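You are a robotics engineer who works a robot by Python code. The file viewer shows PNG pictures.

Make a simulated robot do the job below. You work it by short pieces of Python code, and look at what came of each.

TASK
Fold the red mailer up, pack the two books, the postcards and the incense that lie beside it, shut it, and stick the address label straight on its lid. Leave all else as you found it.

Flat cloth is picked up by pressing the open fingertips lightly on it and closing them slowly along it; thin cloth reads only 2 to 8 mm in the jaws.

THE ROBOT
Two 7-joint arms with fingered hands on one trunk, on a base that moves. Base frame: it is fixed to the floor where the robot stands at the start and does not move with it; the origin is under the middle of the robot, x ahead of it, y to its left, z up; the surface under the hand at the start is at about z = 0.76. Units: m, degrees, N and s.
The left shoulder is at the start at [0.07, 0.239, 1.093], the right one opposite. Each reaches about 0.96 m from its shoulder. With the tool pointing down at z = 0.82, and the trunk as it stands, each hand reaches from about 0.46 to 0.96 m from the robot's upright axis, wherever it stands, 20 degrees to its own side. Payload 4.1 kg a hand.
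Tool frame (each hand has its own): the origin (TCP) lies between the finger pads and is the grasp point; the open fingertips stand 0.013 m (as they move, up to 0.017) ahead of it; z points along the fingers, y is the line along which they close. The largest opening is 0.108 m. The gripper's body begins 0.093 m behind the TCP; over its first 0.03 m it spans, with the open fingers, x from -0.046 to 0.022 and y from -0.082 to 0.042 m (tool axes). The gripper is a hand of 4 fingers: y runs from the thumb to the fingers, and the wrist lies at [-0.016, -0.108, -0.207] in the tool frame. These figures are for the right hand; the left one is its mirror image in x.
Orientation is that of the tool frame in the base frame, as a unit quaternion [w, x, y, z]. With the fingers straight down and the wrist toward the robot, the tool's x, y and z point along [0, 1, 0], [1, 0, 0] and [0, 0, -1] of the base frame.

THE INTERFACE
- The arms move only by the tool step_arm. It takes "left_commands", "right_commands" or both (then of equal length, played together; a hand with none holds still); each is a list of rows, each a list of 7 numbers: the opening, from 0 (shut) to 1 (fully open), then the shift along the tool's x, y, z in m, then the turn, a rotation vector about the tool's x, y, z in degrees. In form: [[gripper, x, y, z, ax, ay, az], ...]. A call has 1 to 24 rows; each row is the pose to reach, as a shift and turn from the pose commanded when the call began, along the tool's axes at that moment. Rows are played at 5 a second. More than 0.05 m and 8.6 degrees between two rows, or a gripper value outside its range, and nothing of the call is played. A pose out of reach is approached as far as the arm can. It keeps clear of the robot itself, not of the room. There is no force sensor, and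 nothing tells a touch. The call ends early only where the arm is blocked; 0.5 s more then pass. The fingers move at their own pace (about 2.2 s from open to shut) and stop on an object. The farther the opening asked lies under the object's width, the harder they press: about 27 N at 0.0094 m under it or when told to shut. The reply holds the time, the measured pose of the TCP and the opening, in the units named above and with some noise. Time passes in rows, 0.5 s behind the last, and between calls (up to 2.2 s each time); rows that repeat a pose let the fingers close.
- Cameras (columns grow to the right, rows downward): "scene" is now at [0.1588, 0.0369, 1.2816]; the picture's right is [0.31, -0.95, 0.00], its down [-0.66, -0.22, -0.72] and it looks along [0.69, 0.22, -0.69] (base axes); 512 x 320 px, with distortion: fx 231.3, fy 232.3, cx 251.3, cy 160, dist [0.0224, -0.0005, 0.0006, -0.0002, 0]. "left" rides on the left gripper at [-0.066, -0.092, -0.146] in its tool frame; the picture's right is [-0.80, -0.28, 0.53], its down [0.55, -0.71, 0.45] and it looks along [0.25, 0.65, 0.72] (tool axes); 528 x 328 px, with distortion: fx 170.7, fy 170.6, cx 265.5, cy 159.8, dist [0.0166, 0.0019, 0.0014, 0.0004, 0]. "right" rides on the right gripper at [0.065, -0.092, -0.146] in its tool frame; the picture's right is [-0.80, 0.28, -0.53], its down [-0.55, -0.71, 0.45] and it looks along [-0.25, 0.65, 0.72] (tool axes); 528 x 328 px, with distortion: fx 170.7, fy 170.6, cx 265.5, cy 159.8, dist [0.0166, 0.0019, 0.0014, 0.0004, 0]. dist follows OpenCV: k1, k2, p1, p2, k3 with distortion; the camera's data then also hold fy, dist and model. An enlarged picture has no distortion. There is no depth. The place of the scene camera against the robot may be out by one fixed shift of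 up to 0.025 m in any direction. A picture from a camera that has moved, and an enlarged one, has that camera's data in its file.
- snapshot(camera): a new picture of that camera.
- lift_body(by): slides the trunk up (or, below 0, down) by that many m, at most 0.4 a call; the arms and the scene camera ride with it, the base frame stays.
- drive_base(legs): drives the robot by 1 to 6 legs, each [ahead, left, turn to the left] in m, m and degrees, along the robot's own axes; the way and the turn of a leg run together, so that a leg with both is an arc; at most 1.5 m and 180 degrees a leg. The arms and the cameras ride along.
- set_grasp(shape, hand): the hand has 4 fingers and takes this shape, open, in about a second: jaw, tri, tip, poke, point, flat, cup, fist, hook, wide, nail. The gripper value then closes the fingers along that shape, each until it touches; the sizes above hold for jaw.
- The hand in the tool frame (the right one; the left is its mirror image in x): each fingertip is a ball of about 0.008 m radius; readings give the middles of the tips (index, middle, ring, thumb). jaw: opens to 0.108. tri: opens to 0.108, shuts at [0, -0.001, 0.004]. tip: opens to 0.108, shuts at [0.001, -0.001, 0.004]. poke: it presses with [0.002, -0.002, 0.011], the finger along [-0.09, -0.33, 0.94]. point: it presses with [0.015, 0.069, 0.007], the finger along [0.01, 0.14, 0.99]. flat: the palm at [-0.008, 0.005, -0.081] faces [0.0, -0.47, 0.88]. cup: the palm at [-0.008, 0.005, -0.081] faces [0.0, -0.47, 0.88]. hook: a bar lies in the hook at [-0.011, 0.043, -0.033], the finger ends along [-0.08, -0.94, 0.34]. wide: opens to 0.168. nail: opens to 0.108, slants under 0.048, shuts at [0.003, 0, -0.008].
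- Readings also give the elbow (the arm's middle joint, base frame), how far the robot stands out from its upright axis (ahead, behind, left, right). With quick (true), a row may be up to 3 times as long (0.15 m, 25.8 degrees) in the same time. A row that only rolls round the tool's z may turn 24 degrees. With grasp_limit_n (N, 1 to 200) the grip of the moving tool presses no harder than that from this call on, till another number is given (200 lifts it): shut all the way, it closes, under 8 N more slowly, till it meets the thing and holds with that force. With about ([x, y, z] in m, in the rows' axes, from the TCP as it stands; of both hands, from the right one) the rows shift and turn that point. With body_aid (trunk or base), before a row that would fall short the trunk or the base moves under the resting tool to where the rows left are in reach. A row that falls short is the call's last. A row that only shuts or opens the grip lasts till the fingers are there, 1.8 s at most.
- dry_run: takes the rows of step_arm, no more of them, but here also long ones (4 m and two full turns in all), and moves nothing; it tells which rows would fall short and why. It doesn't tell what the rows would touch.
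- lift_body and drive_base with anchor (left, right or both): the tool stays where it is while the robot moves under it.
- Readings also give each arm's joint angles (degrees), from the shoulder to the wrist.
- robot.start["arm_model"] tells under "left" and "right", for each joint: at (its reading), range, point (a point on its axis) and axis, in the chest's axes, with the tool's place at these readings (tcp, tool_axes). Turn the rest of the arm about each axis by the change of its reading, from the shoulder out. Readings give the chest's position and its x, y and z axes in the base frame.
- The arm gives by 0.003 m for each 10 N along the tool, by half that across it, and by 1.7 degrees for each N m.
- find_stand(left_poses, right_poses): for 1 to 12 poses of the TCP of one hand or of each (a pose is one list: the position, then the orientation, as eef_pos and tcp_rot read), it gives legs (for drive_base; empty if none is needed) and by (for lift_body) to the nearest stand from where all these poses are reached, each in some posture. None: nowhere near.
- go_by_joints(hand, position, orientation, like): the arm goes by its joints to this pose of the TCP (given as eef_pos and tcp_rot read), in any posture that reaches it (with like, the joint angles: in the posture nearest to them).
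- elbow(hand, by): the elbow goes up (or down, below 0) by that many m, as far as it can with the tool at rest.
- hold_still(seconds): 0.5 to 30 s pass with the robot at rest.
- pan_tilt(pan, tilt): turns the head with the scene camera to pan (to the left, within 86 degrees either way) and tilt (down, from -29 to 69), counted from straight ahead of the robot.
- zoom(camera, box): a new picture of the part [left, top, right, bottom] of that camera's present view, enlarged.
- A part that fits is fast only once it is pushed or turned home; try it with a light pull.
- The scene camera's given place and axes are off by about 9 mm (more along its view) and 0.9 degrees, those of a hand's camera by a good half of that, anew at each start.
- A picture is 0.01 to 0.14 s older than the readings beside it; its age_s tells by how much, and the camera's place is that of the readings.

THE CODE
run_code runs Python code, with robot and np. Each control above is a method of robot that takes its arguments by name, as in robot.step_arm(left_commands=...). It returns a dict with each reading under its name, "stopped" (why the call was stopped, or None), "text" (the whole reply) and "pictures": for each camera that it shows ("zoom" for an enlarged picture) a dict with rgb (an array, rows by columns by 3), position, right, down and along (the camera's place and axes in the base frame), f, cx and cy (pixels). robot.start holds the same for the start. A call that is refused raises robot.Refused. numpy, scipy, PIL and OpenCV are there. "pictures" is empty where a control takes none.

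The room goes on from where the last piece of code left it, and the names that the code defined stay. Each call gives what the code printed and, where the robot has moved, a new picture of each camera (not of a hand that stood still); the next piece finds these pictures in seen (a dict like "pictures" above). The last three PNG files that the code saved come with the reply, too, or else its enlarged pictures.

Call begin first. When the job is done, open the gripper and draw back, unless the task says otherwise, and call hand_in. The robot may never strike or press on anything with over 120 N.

Request:
begin()

```text
The code runs in /workdir/runs/start0.
time_s: 0.0
left_eef_pos: [0.451, 0.4793, 1.0126]
left_tcp_rot: [0.0, 0.707, 0.707, -0.001]
left_grip_width: 0.1076
left_shape: jaw
left_fingertips: [[-0.0088, 0.0613, 0.0044], [0.0099, 0.0616, 0.0038], [0.0279, 0.0623, 0.0], [0.0066, -0.0613, 0.0019]]
left_joint angles: [-1.1, 76.1, 33.2, 136.0, 78.4, -93.7, 37.1]
left_elbow: [0.0921, 0.6157, 1.0183]
right_eef_pos: [0.6658, 0.106, 1.0417]
right_tcp_rot: [0.0, 0.707, 0.707, -0.001]
right_grip_width: 0.1079
right_shape: jaw
right_fingertips: [[0.0087, 0.0613, 0.0037], [-0.0089, 0.0625, 0.0044], [-0.0276, 0.062, 0.0003], [-0.0075, -0.0612, 0.0026]]
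right_joint angles: [98.6, 26.2, -70.4, 95.1, 63.9, -91.8, 88.1]
right_elbow: [0.4665, -0.2421, 1.1939]
trunk travel left (down, up): [-0.6, 0.34]
robot x, y, heading: [0.0015, -0.0011, -0.0]
stands out: [0.748, 0.289, 0.696, 0.317]
chest position: [0.0042, 0.003, 1.0933]
chest axes: [[1.0, 0.0, -0.0035], [0.0, 1.0, -0.0023], [0.0035, 0.0023, 1.0]]
head pan, tilt: [18.0, 43.7]
at 0 s; pictures: scene, right, left
```

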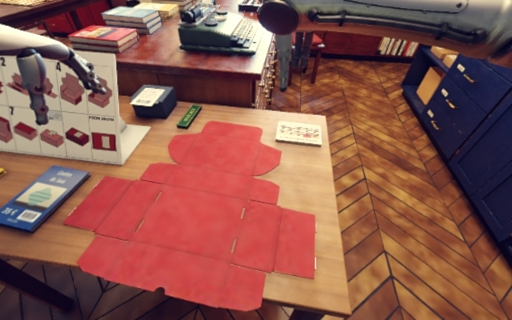

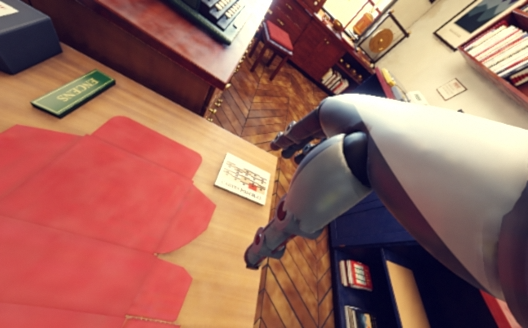

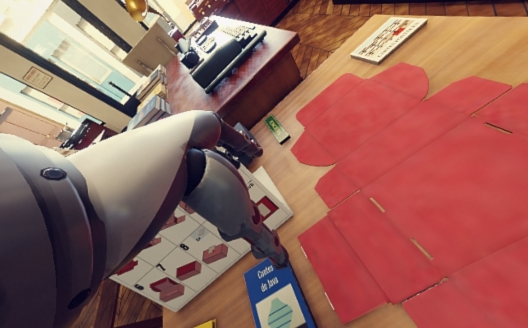

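```python
from PIL import Image
print(robot.start.keys())
print(robot.start['arm_model'])
r=robot.zoom(camera='scene',box=[0,40,160,180]); Image.fromarray(r['pictures']['zoom']['rgb']).save('a.png')
print({k:v for k,v in r['pictures']['zoom'].items() if k!='rgb'}, r['pictures']['zoom']['rgb'].shape)
r=robot.zoom(camera='scene',box=[50,100,350,320]); Image.fromarray(r['pictures']['zoom']['rgb']).save('b.png')
print({k:v for k,v in robot.start['pictures']['scene'].items() if k!='rgb'})
```

```text
dict_keys(['stopped', 'text', 'time_s', 'left_eef_pos', 'left_tcp_rot', 'left_grip_width', 'left_shape', 'left_fingertips', 'left_joint angles', 'left_elbow', 'right_eef_pos', 'right_tcp_rot', 'right_grip_width', 'right_shape', 'right_fingertips', 'right_joint angles', 'right_elbow', 'trunk travel left (down, up)', 'robot x, y, heading', 'stands out', 'chest position', 'chest axes', 'head pan, tilt', 'pictures', 'arm_model'])
{'left': {'at': [-1.12, 76.11, 33.18, 135.95, 78.37, -93.7, 37.12], 'range': [[-66.0, 170.0], [-23.0, 147.0], [-147.0, 147.0], [2.0, 144.0], [-164.0, 164.0], [-115.0, 115.0], [-172.0, 172.0]], 'point': [[0.0662, 0.1632, 0.0009], [0.0658, 0.2368, 0.0011], [0.0647, 0.3483, -0.0262], [0.0888, 0.6129, -0.0736], [0.1705, 0.5735, -0.0109], [0.335, 0.4897, 0.1325], [0.3684, 0.4899, 0.0887]], 'axis': [[0.001, -0.9547, -0.2977], [0.9999, 0.0058, -0.0152], [0.0093, -0.9713, 0.2378], [0.536, -0.1959, -0.8212], [-0.5936, 0.6042, -0.5316], [-0.4799, -0.796, -0.3688], [-0.6064, -0.0029, 0.7952]], 'slides': [False, False, False, False, False, False, False], 'tcp': [0.4444, 0.4743, -0.0739], 'tool_axes': [[0.0, 1.0, 0.0036], [1.0, 0.0, 0.0057], [0.0057, 0.0036, -1.0]]}, 'right': {'at': [98.57, 26.18, -70.44, 95.12, 63.91, -91.76, 88.12], 'range': [[-66.0, 170.0], [-23.0, 147.0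], [-147.0, 147.0], [2.0, 144.0], [-164.0, 164.0], [-115.0, 115.0], [-172.0, 172.0]], 'point': [[0.0662, -0.1681, 0.0002], [0.0876, -0.2344, 0.024], [0.1997, -0.2466, 0.0458], [0.4643, -0.2438, 0.0987], [0.4961, -0.1388, 0.1099], [0.5497, 0.0831, 0.1601], [0.5831, 0.0833, 0.1164]], 'axis': [[-0.001, -0.956, 0.2934], [0.1523, -0.2901, -0.9448], [0.976, -0.1063, 0.19], [-0.1956, -0.0451, 0.9796], [0.0081, 0.9988, 0.0476], [0.7947, -0.0353, 0.6059], [0.6064, 0.0023, -0.7952]], 'slides': [False, False, False, False, False, False, False], 'tcp': [0.6591, 0.1, -0.0462], 'tool_axes': [[0.0006, 1.0, 0.0034], [1.0, -0.0007, 0.0057], [0.0057, 0.0034, -1.0]]}}
{'position': array([0.1588, 0.0369, 1.2816]), 'right': array([ 0.3095, -0.9509,  0.0011]), 'down': array([-0.659 , -0.2153, -0.7207]), 'along': array([ 0.6856,  0.2223, -0.6932]), 'f': 535.3, 'cx': 593.2, 'cy': 274.1, 'age_s': 0.104} (320, 512, 3)
{'position': array([0.1588, 0.0369, 1.2816]), 'right': array([ 0.3095, -0.9509,  0.0011]), 'down': array([-0.659 , -0.2153, -0.7207]), 'along': array([ 0.6856,  0.2223, -0.6932]), 'f': 231.3, 'cx': 251.3, 'cy': 160.0, 'fy': 232.3, 'dist': array([ 0.0224, -0.0005,  0.0006, -0.0002,  0.    ]), 'model': 'radial', 'age_s': 0.104}
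at 0 s; pictures: a.png, b.png
```

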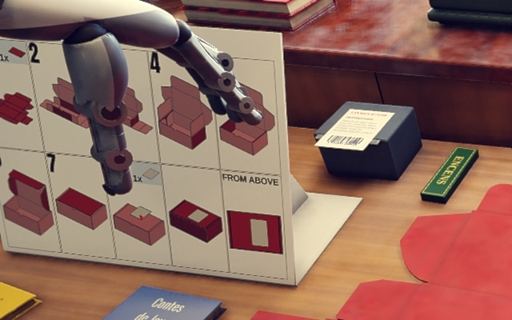

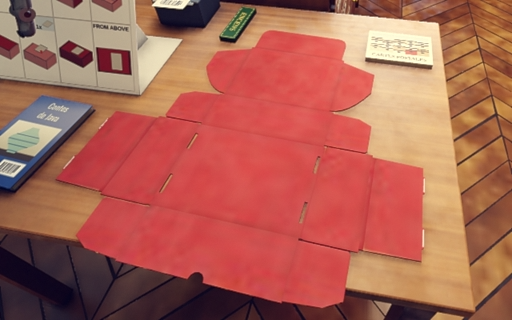

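```python
import numpy as np, cv2, time
from scipy.spatial.transform import Rotation as Rot
from PIL import Image, ImageDraw
np.set_printoptions(precision=4,suppress=True,linewidth=150)
S=dict(robot.start)
def upd(r):
    for k,v in r.items():
        if k not in('pictures',): S[k]=v
    if r.get('stopped'): print('STOPPED',r['stopped'])
    return r
def q2R(q): return Rot.from_quat([q[1],q[2],q[3],q[0]]).as_matrix()
def R2q(R):
    q=Rot.from_matrix(R).as_quat(); return [float(q[3]),float(q[0]),float(q[1]),float(q[2])]
CMD={h:[np.array(S[h+'_eef_pos']),q2R(S[h+'_tcp_rot']),1.0] for h in('left','right')}
def save(p,name,scale=1):
    im=Image.fromarray(p['rgb'] if isinstance(p,dict) else p)
    if scale!=1: im=im.resize((int(im.width*scale),int(im.height*scale)),Image.LANCZOS)
    im.save(name)
def zoom(cam,box,name=None,scale=1):
    p=robot.zoom(camera=cam,box=[int(b) for b in box])['pictures']['zoom']
    if name: save(p,name,scale)
    return p
def snap(cam): 
    r=robot.snapshot(camera=cam); return r['pictures'][cam]
r=upd(robot.step_arm(left_commands=[[1,0.03*i,0,-0.03*i,0,0,0] for i in range(1,7)]))
r=upd(robot.pan_tilt(pan=45,tilt=35))
print(r['text'])
```

```text
time_s: 3.6
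left_eef_pos: [0.45, 0.6572, 1.195]
left_tcp_rot: [0.0, 0.707, 0.707, -0.001]
left_grip_width: 0.1076
left_shape: jaw
left_fingertips: [[-0.0088, 0.0613, 0.0044], [0.0099, 0.0616, 0.0038], [0.0279, 0.0623, 0.0], [0.0066, -0.0613, 0.0019]]
left_joint angles: [9.7, 95.5, 38.3, 91.9, 93.7, -100.3, 7.5]
left_elbow: [0.1077, 0.6179, 1.1524]
right_eef_pos: [0.666, 0.1057, 1.0415]
right_tcp_rot: [0.0, 0.707, 0.707, -0.001]
right_grip_width: 0.1079
right_shape: jaw
right_fingertips: [[0.0087, 0.0613, 0.0037], [-0.0089, 0.0625, 0.0044], [-0.0276, 0.062, 0.0003], [-0.0075, -0.0612, 0.0026]]
right_joint angles: [98.5, 26.2, -70.4, 95.1, 64.0, -91.8, 88.1]
right_elbow: [0.4652, -0.2418, 1.1901]
trunk travel left (down, up): [-0.6, 0.34]
robot x, y, heading: [0.0015, -0.0011, -0.0]
stands out: [0.748, 0.289, 0.714, 0.317]
chest position: [0.0043, 0.0034, 1.0933]
chest axes: [[1.0, 0.0, -0.0035], [0.0, 1.0, -0.0027], [0.0035, 0.0027, 1.0]]
head pan, tilt: [45.0, 35.0]
at 4 s; pictures: scene, left
```

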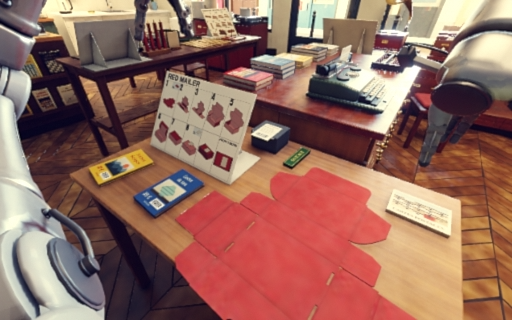

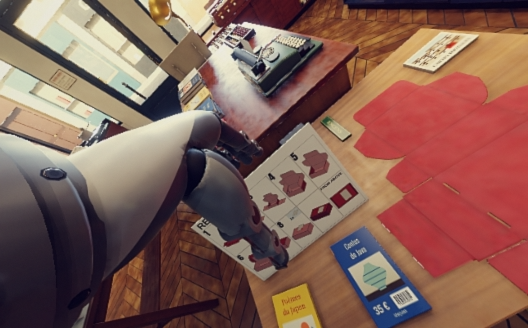

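```python
zoom('scene',[145,65,275,190],'a.png',2)
zoom('scene',[155,80,215,135],'b.png',2)
zoom('scene',[190,90,255,140],'c.png',2)
```

```text
at 4 s; pictures: a.png, b.png, c.png
```

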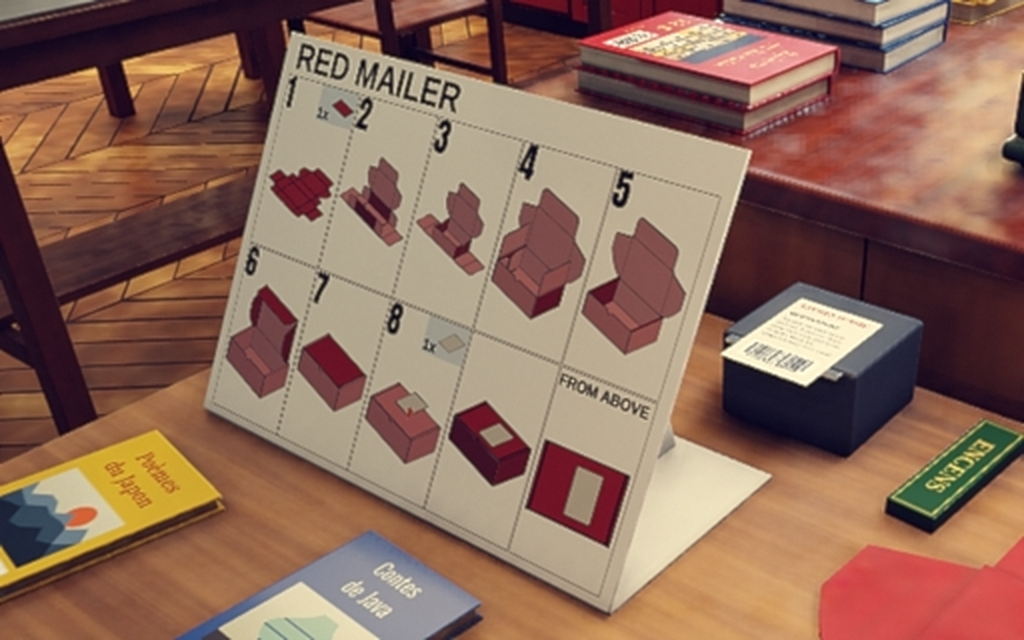

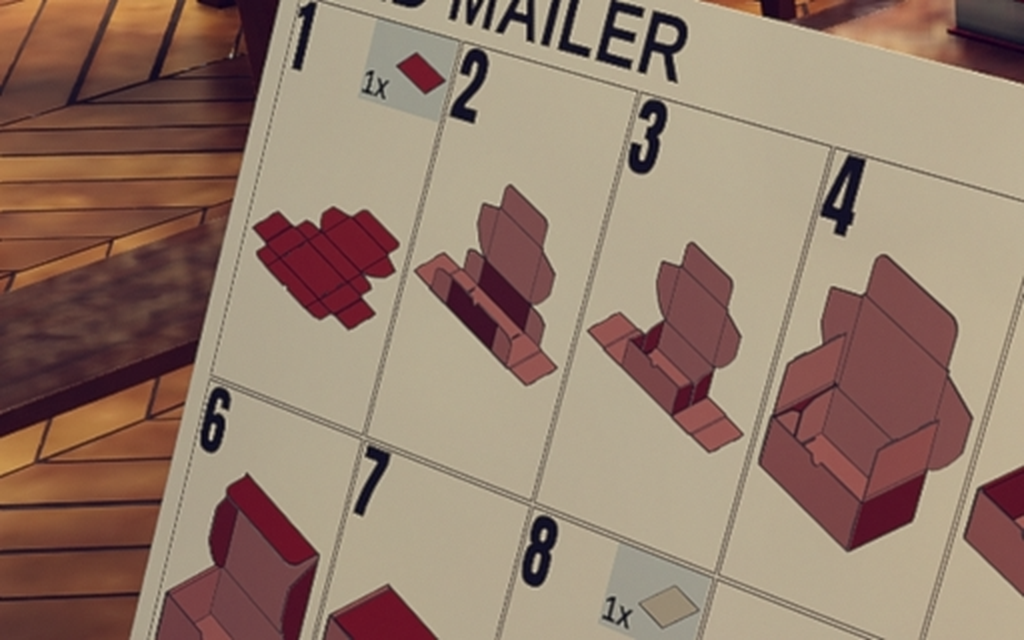

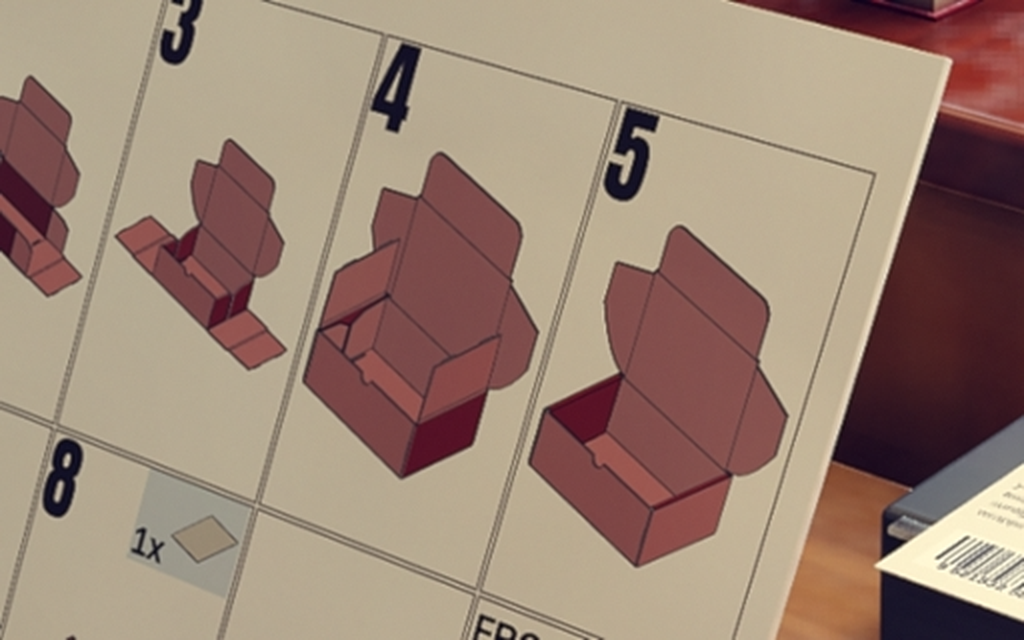

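```python
zoom('scene',[150,110,205,165],'a.png',2)
zoom('scene',[185,125,240,180],'b.png',2)
zoom('scene',[243,110,313,170],'c.png',2)
```

```text
at 4 s; pictures: a.png, b.png, c.png
```

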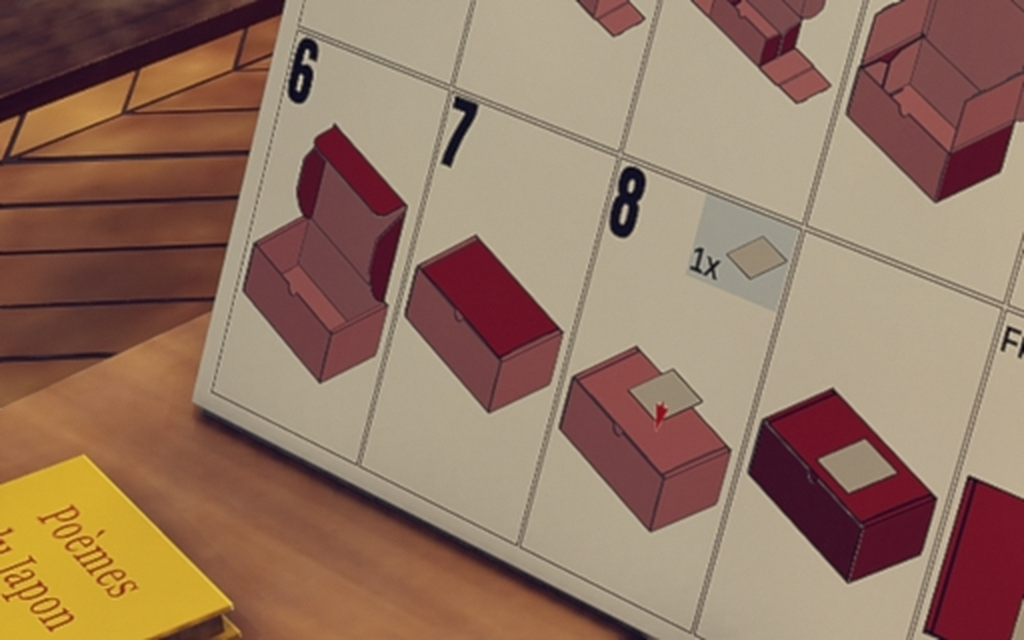

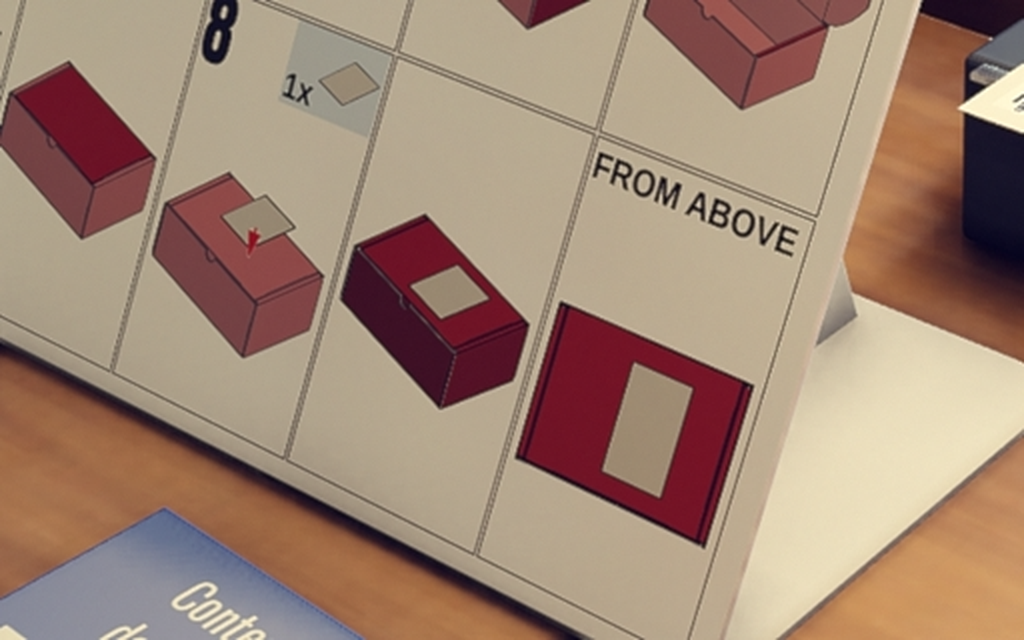

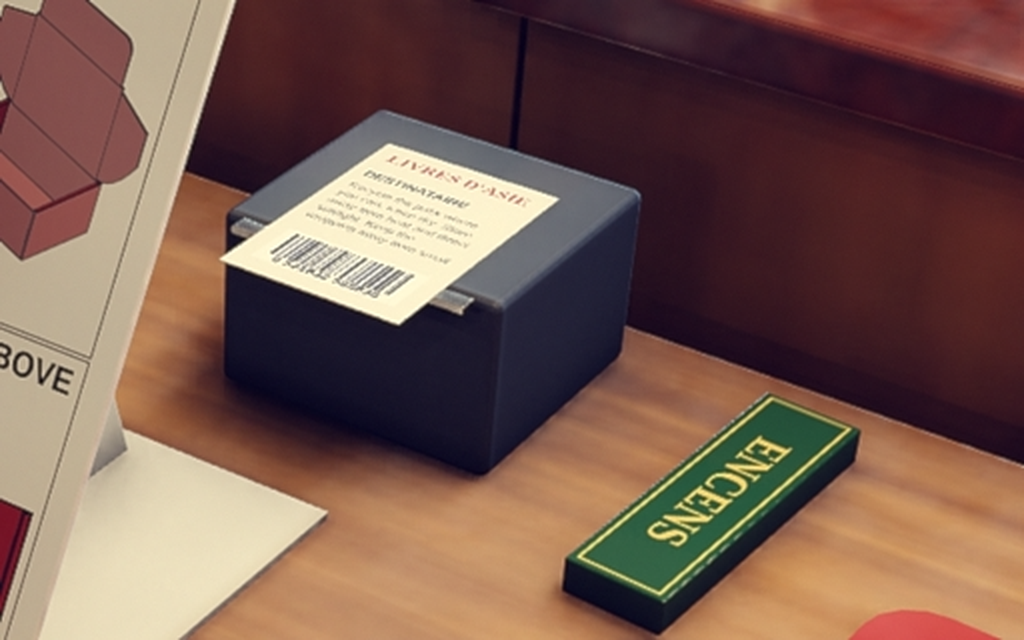

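```python
def proj(p,X):
    X=np.atleast_2d(np.array(X,float)); d=X-p['position']
    x=d@p['right']; y=d@p['down']; z=d@p['along']
    z=np.where(z>1e-4,z,np.nan)
    x=x/z;y=y/z
    if 'dist' in p and p['dist'] is not None:
        k1,k2,p1,p2,k3=p['dist']; r2=x*x+y*y; c=1+k1*r2+k2*r2**2+k3*r2**3
        x,y=x*c+2*p1*x*y+p2*(r2+2*x*x), y*c+p1*(r2+2*y*y)+2*p2*x*y
    return np.stack([p['f']*x+p['cx'],p.get('fy',p['f'])*y+p['cy']],-1)
def ray(p,u,v):
    if 'dist' in p and p['dist'] is not None:
        K=np.array([[p['f'],0,p['cx']],[0,p.get('fy',p['f']),p['cy']],[0,0,1]])
        x,y=cv2.undistortPoints(np.array([[[u,v]]],float),K,np.array(p['dist'],float))[0,0]
    else: x,y=(u-p['cx'])/p['f'],(v-p['cy'])/p['f']
    d=x*np.array(p['right'])+y*np.array(p['down'])+np.array(p['along']); return d/np.linalg.norm(d)
def hit(p,u,v,z=0.76,ax=2):
    d=ray(p,u,v); o=np.array(p['position']); return o+d*(z-o[ax])/d[ax]
def tri(obs):
    A=np.zeros((3,3));b=np.zeros(3)
    for p,u,v in obs:
        d=ray(p,u,v);M=np.eye(3)-np.outer(d,d);A+=M;b+=M@p['position']
    X=np.linalg.solve(A,b)
    res=[np.linalg.norm(np.cross(X-p['position'],ray(p,u,v))) for p,u,v in obs]
    return X,np.array(res)
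def ortho(p,xr,yr,z=0.76,res=0.001,grid=0.05,name=None):
    # image up = +x, image left = +y
    xs=np.arange(xr[1],xr[0],-res); ys=np.arange(yr[1],yr[0],-res)
    Y,X=np.meshgrid(ys,xs); P=np.stack([X.ravel(),Y.ravel(),np.full(X.size,z)],-1)
    uv=np.nan_to_num(proj(p,P),nan=-10).reshape(*X.shape,2).astype(np.float32)
    im=cv2.remap(p['rgb'],uv[...,0],uv[...,1],cv2.INTER_CUBIC)
    im=np.ascontiguousarray(im)
    if grid:
        ov=im.copy()
        for x in np.arange(np.ceil(xr[0]/grid)*grid,xr[1],grid):
            r_=int(round((xr[1]-x)/res)); cv2.line(ov,(0,r_),(im.shape[1],r_),(255,255,255),1); cv2.putText(im,'%.2f'%x,(2,r_-2),0,0.4,(0,255,255),1)
        for y in np.arange(np.ceil(yr[0]/grid)*grid,yr[1],grid):
            c=int(round((yr[1]-y)/res)); cv2.line(ov,(c,0),(c,im.shape[0]),(255,255,255),1); cv2.putText(im,'%.2f'%y,(c+2,12),0,0.4,(0,255,255),1)
        im=cv2.addWeighted(im,0.75,ov,0.25,0)
    if name: save(im,name)
    return im
P0={k:v for k,v in robot.start['pictures'].items()}
P1=dict(seen)
ortho(P0['scene'],[0.2,1.1],[-0.2,0.9],name='a.png')
ortho(P1['scene'],[0.2,1.1],[-0.2,1.1],name='b.png')
ortho(P1['left'],[0.2,1.1],[-0.2,1.1],name='c.png')
```

```text
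at 4 s; pictures: a.png, b.png, c.png
```

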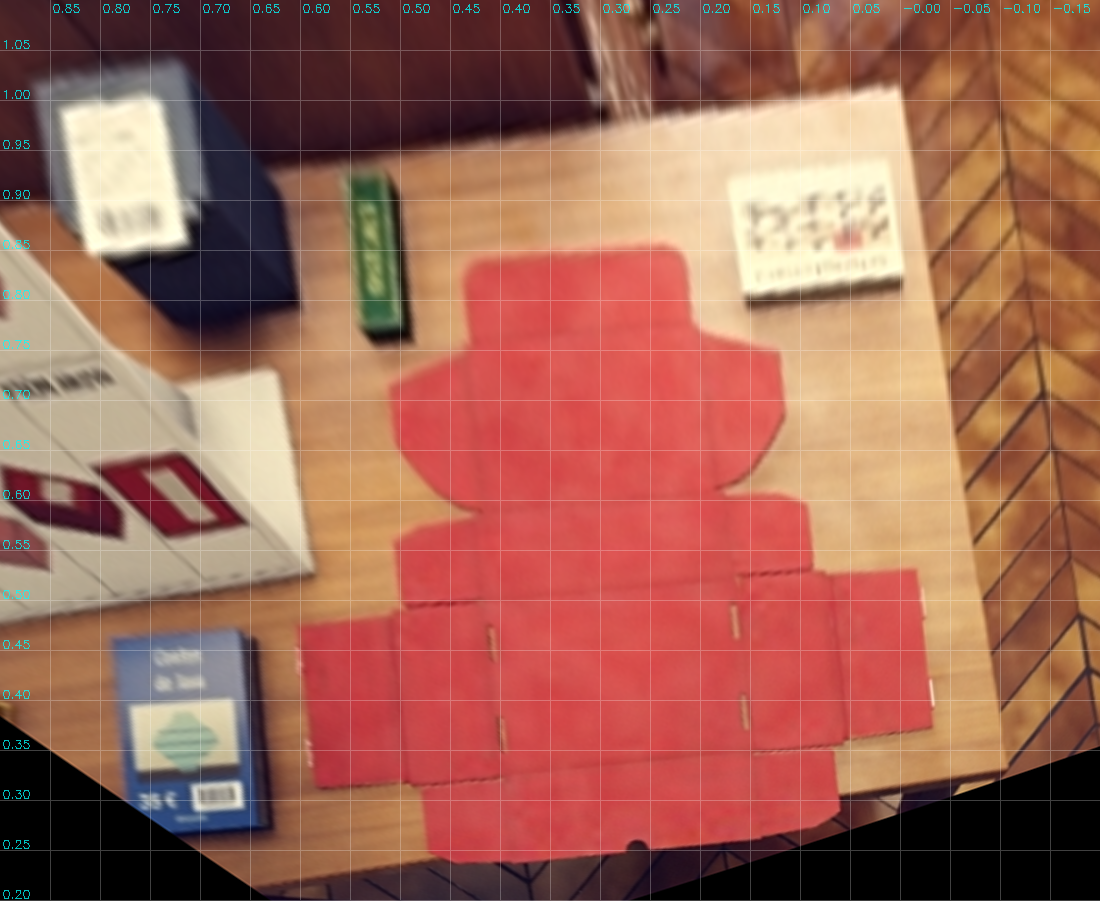

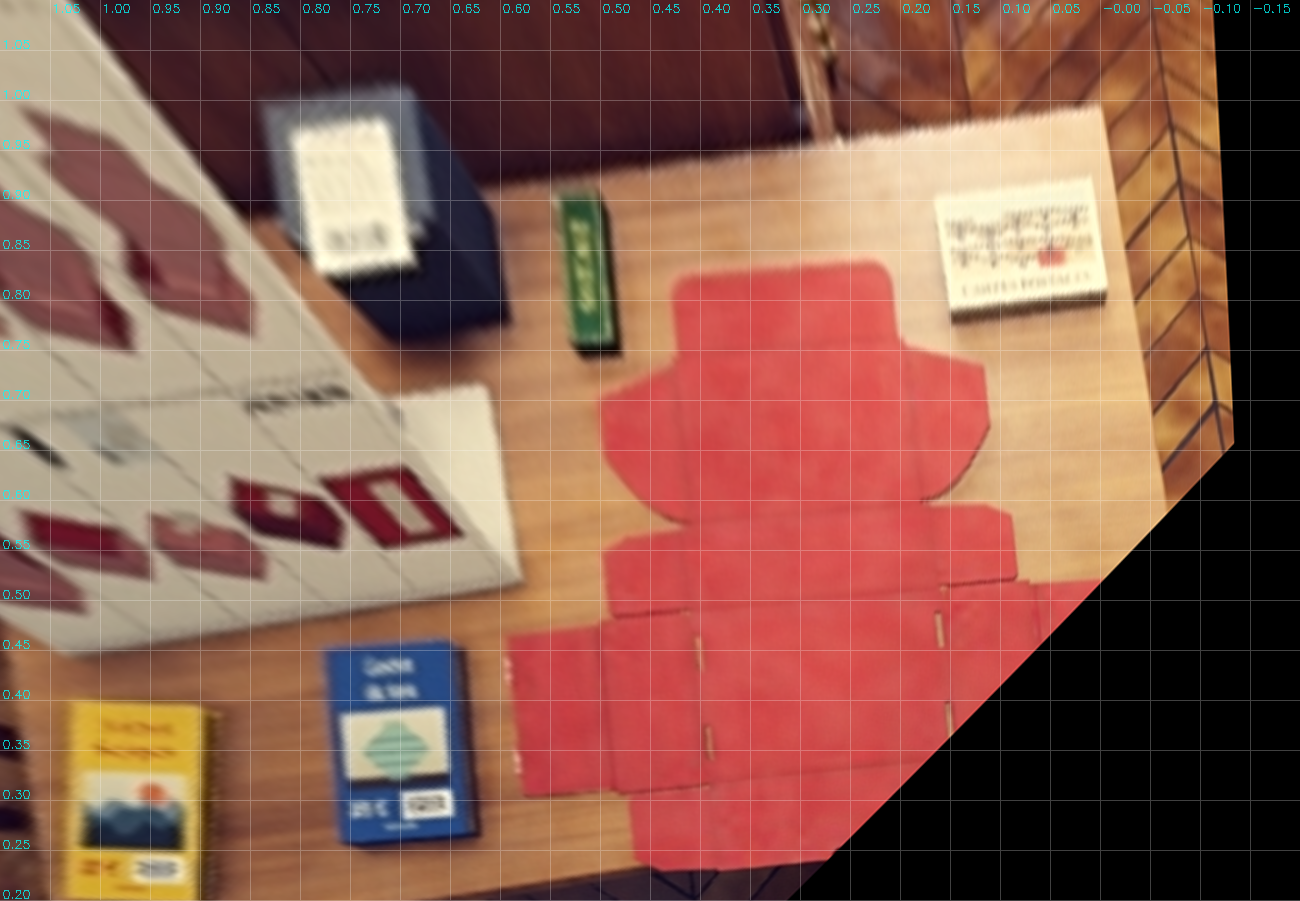

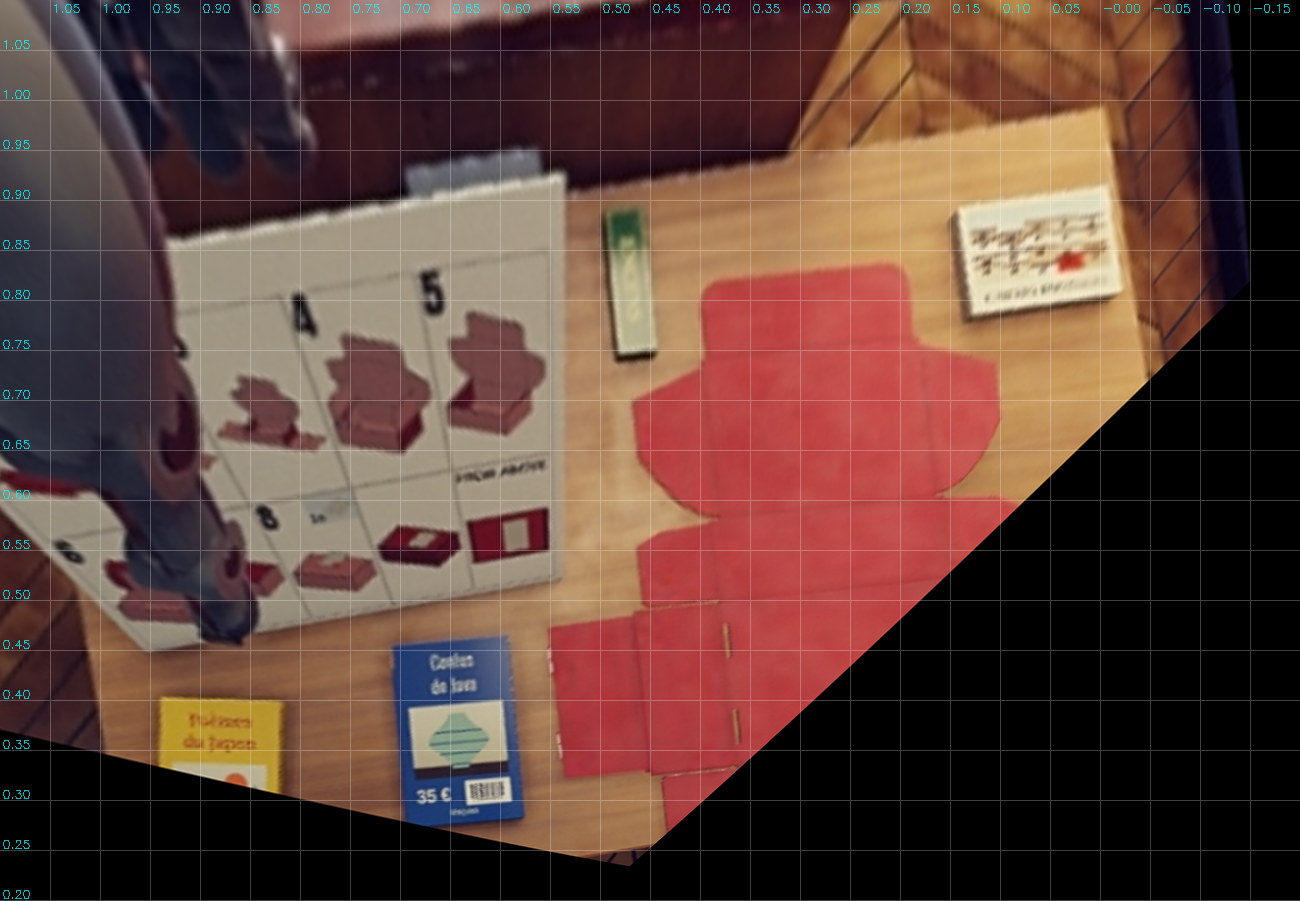

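```python
def meas(h): return np.array(S[h+'_eef_pos']),q2R(S[h+'_tcp_rot'])
def sync(h):
    p,R=meas(h); CMD[h][0]=p; CMD[h][1]=R
sync('left')
upd(robot.pan_tilt(pan=30,tilt=55))
zoom('scene',[60,100,260,260],'a.png',2)
zoom('scene',[250,120,450,280],'b.png',2)
zoom('scene',[190,20,390,160],'c.png',2)
```

```text
at 5 s; pictures: scene, a.png, b.png, c.png
```

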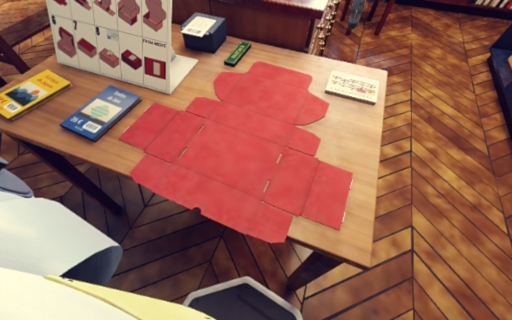

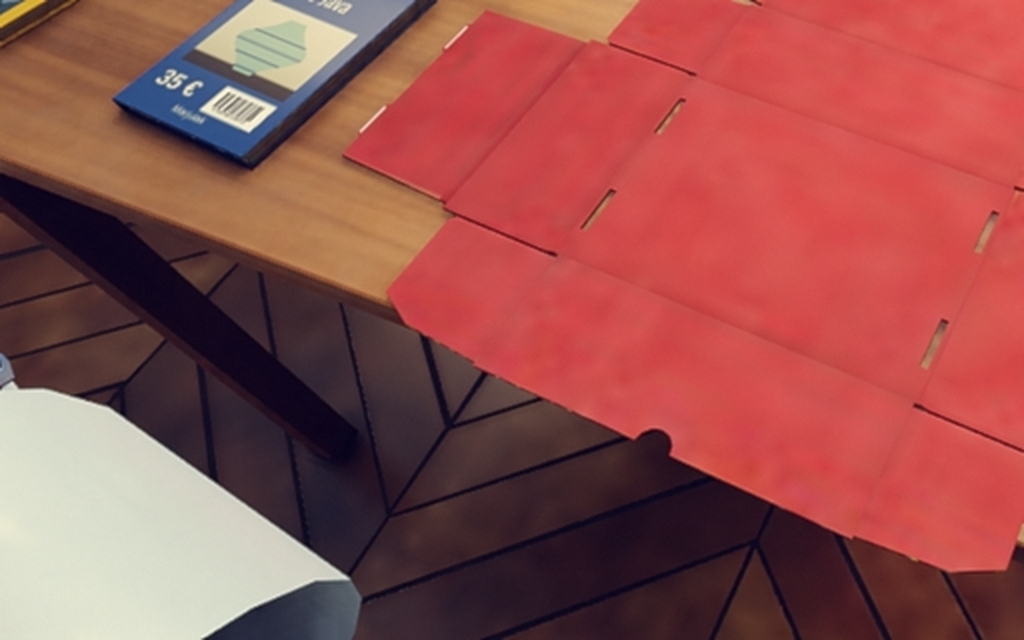

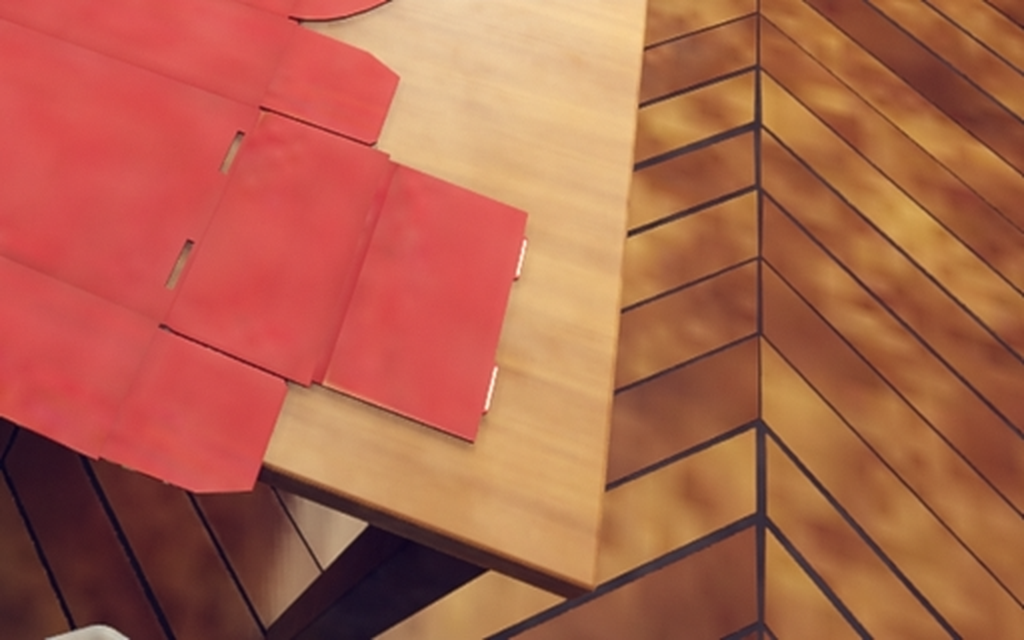

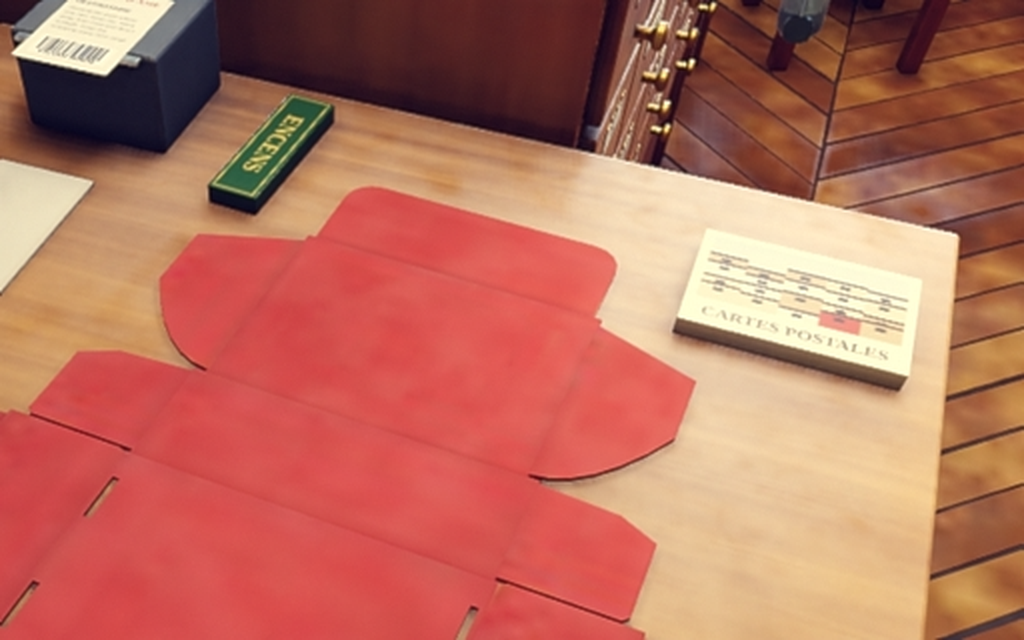

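```python
r=upd(robot.pan_tilt(pan=86,tilt=45)); save(r['pictures']['scene'],'a.png',1.5)
r=upd(robot.pan_tilt(pan=-86,tilt=45)); save(r['pictures']['scene'],'b.png',1.5)
r=upd(robot.pan_tilt(pan=0,tilt=69)); save(r['pictures']['scene'],'c.png',1.5)
```

```text
Traceback (most recent call last):
  File "code7", line 2, in <module>
    r=upd(robot.pan_tilt(pan=86,tilt=45)); save(r['pictures']['scene'],'a.png',1.5)
                                                ~~~~~~~~~~~~~^^^^^^^^^
KeyError: 'scene'
at 6 s; pictures: scene
```

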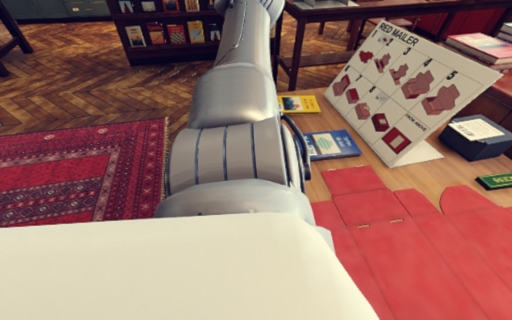

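```python
r=upd(robot.pan_tilt(pan=-86,tilt=45)); save(snap('scene'),'b.png',1.5)
r=upd(robot.pan_tilt(pan=0,tilt=69)); save(snap('scene'),'c.png',1.5)
```

```text
at 12 s; pictures: scene, b.png, c.png
```

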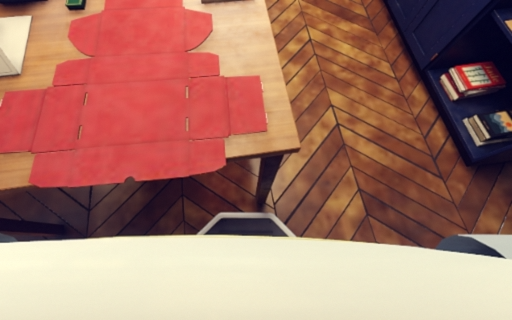

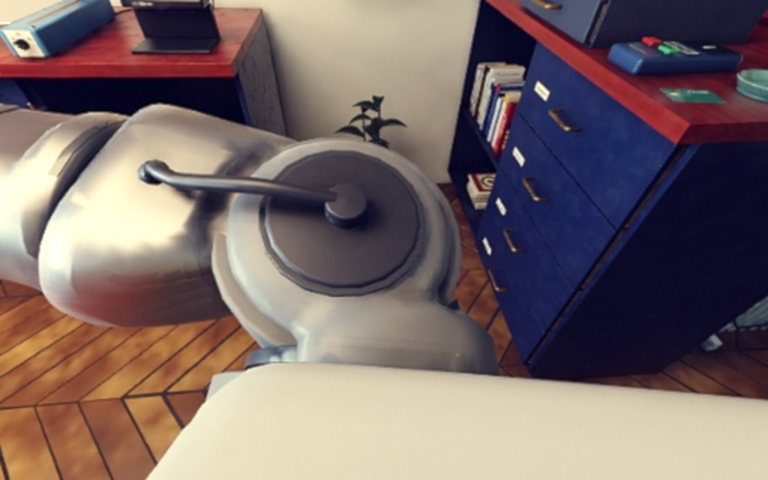

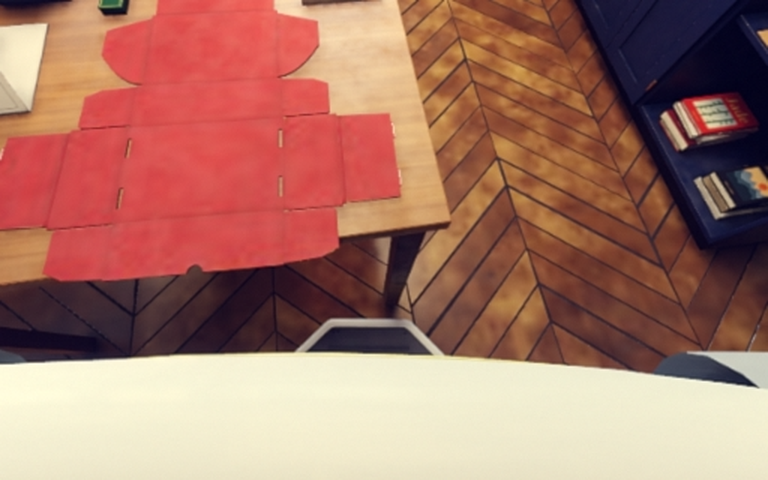

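```python
r=upd(robot.drive_base(legs=[[-0.19,0,0],[0,0.20,0],[0,0,6]]))
r=upd(robot.pan_tilt(pan=0,tilt=48))
print(r['text'])
sync('left');sync('right')
```

```text
time_s: 16.8
left_eef_pos: [0.1891, 0.9034, 1.193]
left_tcp_rot: [0.0, 0.669, 0.743, -0.001]
left_grip_width: 0.1076
left_shape: jaw
left_fingertips: [[-0.0088, 0.0613, 0.0044], [0.0099, 0.0616, 0.0038], [0.0279, 0.0623, 0.0], [0.0066, -0.0613, 0.0019]]
left_joint angles: [9.7, 95.5, 38.3, 91.9, 93.7, -100.3, 7.5]
left_elbow: [-0.1479, 0.8277, 1.155]
right_eef_pos: [0.4628, 0.3747, 1.041]
right_tcp_rot: [0.0, 0.67, 0.742, -0.002]
right_grip_width: 0.1079
right_shape: jaw
right_fingertips: [[0.0087, 0.0613, 0.0037], [-0.0089, 0.0625, 0.0044], [-0.0276, 0.062, 0.0003], [-0.0075, -0.0612, 0.0026]]
right_joint angles: [98.6, 26.2, -70.4, 95.1, 64.0, -91.8, 88.1]
right_elbow: [0.301, 0.0113, 1.1898]
trunk travel left (down, up): [-0.6, 0.34]
robot x, y, heading: [-0.1882, 0.203, 6.1]
stands out: [0.748, 0.289, 0.714, 0.317]
chest position: [-0.1856, 0.2049, 1.092]
chest axes: [[0.9946, 0.1041, -0.0035], [-0.1041, 0.9946, -0.0026], [0.0032, 0.003, 1.0]]
head pan, tilt: [-0.1, 48.1]
at 17 s; pictures: scene, right, left
```

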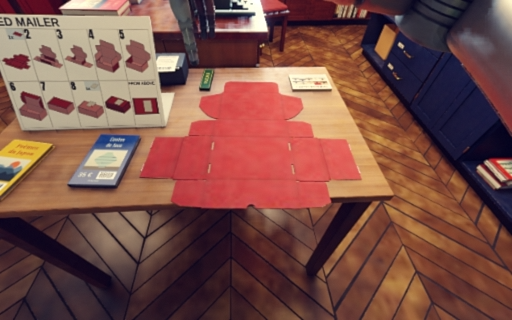

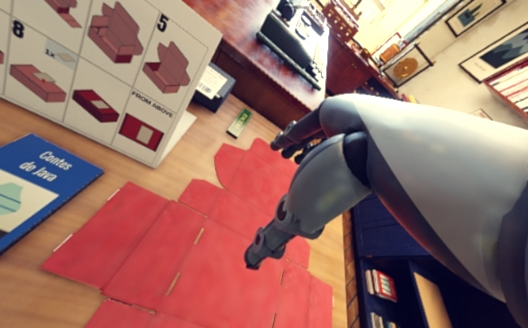

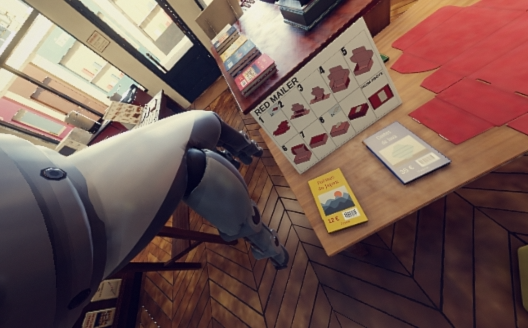

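```python
R0=np.array([[0,1,0],[1,0,0],[0,0,-1.]])
def rx(a): return Rot.from_euler('x',a,degrees=True).as_matrix()
def ry(a): return Rot.from_euler('y',a,degrees=True).as_matrix()
def rz(a): return Rot.from_euler('z',a,degrees=True).as_matrix()
def interp(a,b,t):
    rv=Rot.from_matrix(a[1].T@b[1]).as_rotvec()
    return [a[0]+(b[0]-a[0])*t, a[1]@Rot.from_rotvec(rv*t).as_matrix(), a[2]+(b[2]-a[2])*t]
def nsteps(a,b,ds,da):
    ang=np.degrees(np.linalg.norm(Rot.from_matrix(a[1].T@b[1]).as_rotvec()))
    return max(1,int(np.ceil(max(np.linalg.norm(b[0]-a[0])/ds,ang/da)-1e-6)))
def rows_for(base,poses):
    out=[]
    for p,R,g in poses:
        out.append([float(np.clip(g,0,1))]+[float(v) for v in base[1].T@(p-base[0])]+[float(v) for v in np.degrees(Rot.from_matrix(base[1].T@R).as_rotvec())])
    return out
def fill(h,w,prev):
    w=list(w)+[None]*(3-len(w))
    return [prev[0] if w[0] is None else np.array(w[0],float), prev[1] if w[1] is None else np.array(w[1]), prev[2] if w[2] is None else w[2]]
def plan(L=None,Rr=None,ds=0.04,da=7):
    W={h:w for h,w in(('left',L),('right',Rr)) if w is not None}
    n=len(next(iter(W.values()))); assert all(len(w)==n for w in W.values())
    cur={h:list(CMD[h]) for h in W}; seq={h:[] for h in W}
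    for i in range(n):
        tg={h:fill(h,W[h][i],cur[h]) for h in W}
        k=max(nsteps(cur[h],tg[h],ds,da) for h in W)
        for h in W:
            seq[h]+=[interp(cur[h],tg[h],(j+1)/k) for j in range(k)]
        cur=tg
    return seq
LAST={}
def go(L=None,Rr=None,ds=0.04,da=7,quiet=False,**kw):
    """L, Rr: lists of waypoints (pos,R,grip)"""
    seq=plan(L,Rr,ds,da); N=len(next(iter(seq.values()))); ok=True
    for s in range(0,N,24):
        args={h+'_commands':rows_for(CMD[h],seq[h][s:s+24]) for h in seq}
        r=upd(robot.step_arm(**args,**kw)); LAST['r']=r
        for h in seq: CMD[h]=list(seq[h][min(s+23,N-1)])
        if r.get('stopped'):
            ok=False
            for h in seq: sync(h)
            print(r['text'][:600]); break
    if not quiet or not ok:
        for h in seq: rep(h)
    return ok
def rep(h):
    p,R=meas(h); e=p-CMD[h][0]; a=np.degrees(Rot.from_matrix(R@CMD[h][1].T).as_rotvec())
    print(h,'at',p,'err mm',np.round(e*1000,1),'deg',np.round(a,1),'w',S[h+'_grip_width'],'J',S[h+'_joint angles'])
def dry(h,ways,**kw):
    cur=list(CMD[h]); ps=[]
    for w in ways: cur=fill(h,w,cur); ps.append(cur)
    r=robot.dry_run(**{h+'_commands':rows_for(CMD[h],ps)},**kw); print(r['text'][:900]); return r
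dry('left',[((0.38,0.56,1.08),rz(6)@R0)])
dry('right',[((0.42,0.08,1.05),rz(6)@R0)])
```

```text
every row is in reach
left fingertips at the last pose, as now bent (base frame): [[0.441, 0.557, 1.078], [0.44, 0.576, 1.078], [0.438, 0.594, 1.082], [0.318, 0.56, 1.08]]
every row is in reach
right fingertips at the last pose, as now bent (base frame): [[0.478, 0.094, 1.047], [0.481, 0.076, 1.047], [0.483, 0.058, 1.051], [0.358, 0.065, 1.049]]
at 17 s; pictures: scene
```

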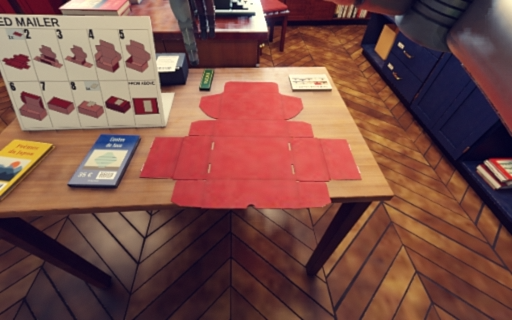

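```python
go(Rr=[((0.42,0.08,1.05),rz(6)@R0)])
go(L=[((0.33,0.58,1.10),rz(6)@R0)])
SZ={'scene':(512,320),'left':(528,328),'right':(528,328)}
def hires(cam,k=3,box=None):
    """mosaic as one pinhole picture, k times enlarged"""
    base=snap(cam); W,H=SZ[cam]
    f=base['f']*k
    out=dict(base); out.pop('dist',None); out.pop('fy',None); out.pop('model',None)
    out['f']=f; out['cx']=(base['cx']+.5)*k-.5; out['cy']=(base['cy']+.5)*k-.5
    img=np.zeros((H*k,W*k,3),np.uint8)
    if box is None: box=[0,0,W,H]
    tw,th=W/k,H/k
    nx=max(1,int(np.ceil((box[2]-box[0])/(tw*0.93)))); ny=max(1,int(np.ceil((box[3]-box[1])/(th*0.93))))
    xs=np.linspace(box[0],max(box[0],box[2]-tw),nx); ys=np.linspace(box[1],max(box[1],box[3]-th),ny)
    for x in xs:
        for y in ys:
            z=zoom(cam,[x,y,min(W,x+tw),min(H,y+th)])
            s=f/z['f']; M=np.array([[s,0,out['cx']-s*z['cx']],[0,s,out['cy']-s*z['cy']]])
            w=cv2.warpAffine(z['rgb'],M,(W*k,H*k),flags=cv2.INTER_LINEAR)
            m=cv2.warpAffine(np.ones(z['rgb'].shape[:2],np.float32),M,(W*k,H*k))>0.999
            img[m]=w[m]
    out['rgb']=img; out['cam']=cam
    return out
t=time.time()
V=[hires('scene',2),hires('left',2),hires('right',2)]
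print(time.time()-t, S['time_s'], robot.snapshot(camera='scene').get('time_s'))
for v,n in zip(V,'abc'): save(v,n+'.png')
```

```text
right at [0.4171 0.0774 1.0523] err mm [-2.9 -2.6  2.3] deg [ 0.  -0.2  0. ] w 0.1079 J [84.8, 70.2, -60.3, 130.9, 71.2, -87.6, 80.0]
left at [0.3286 0.5786 1.1027] err mm [-1.4 -1.4  2.7] deg [-0.1  0.1  0. ] w 0.1077 J [-15.6, 136.2, 28.6, 125.0, 98.6, -46.3, 59.3]
18.00378680229187 22.4 None
at 22 s; pictures: scene, right, left, a.png, b.png, c.png
```

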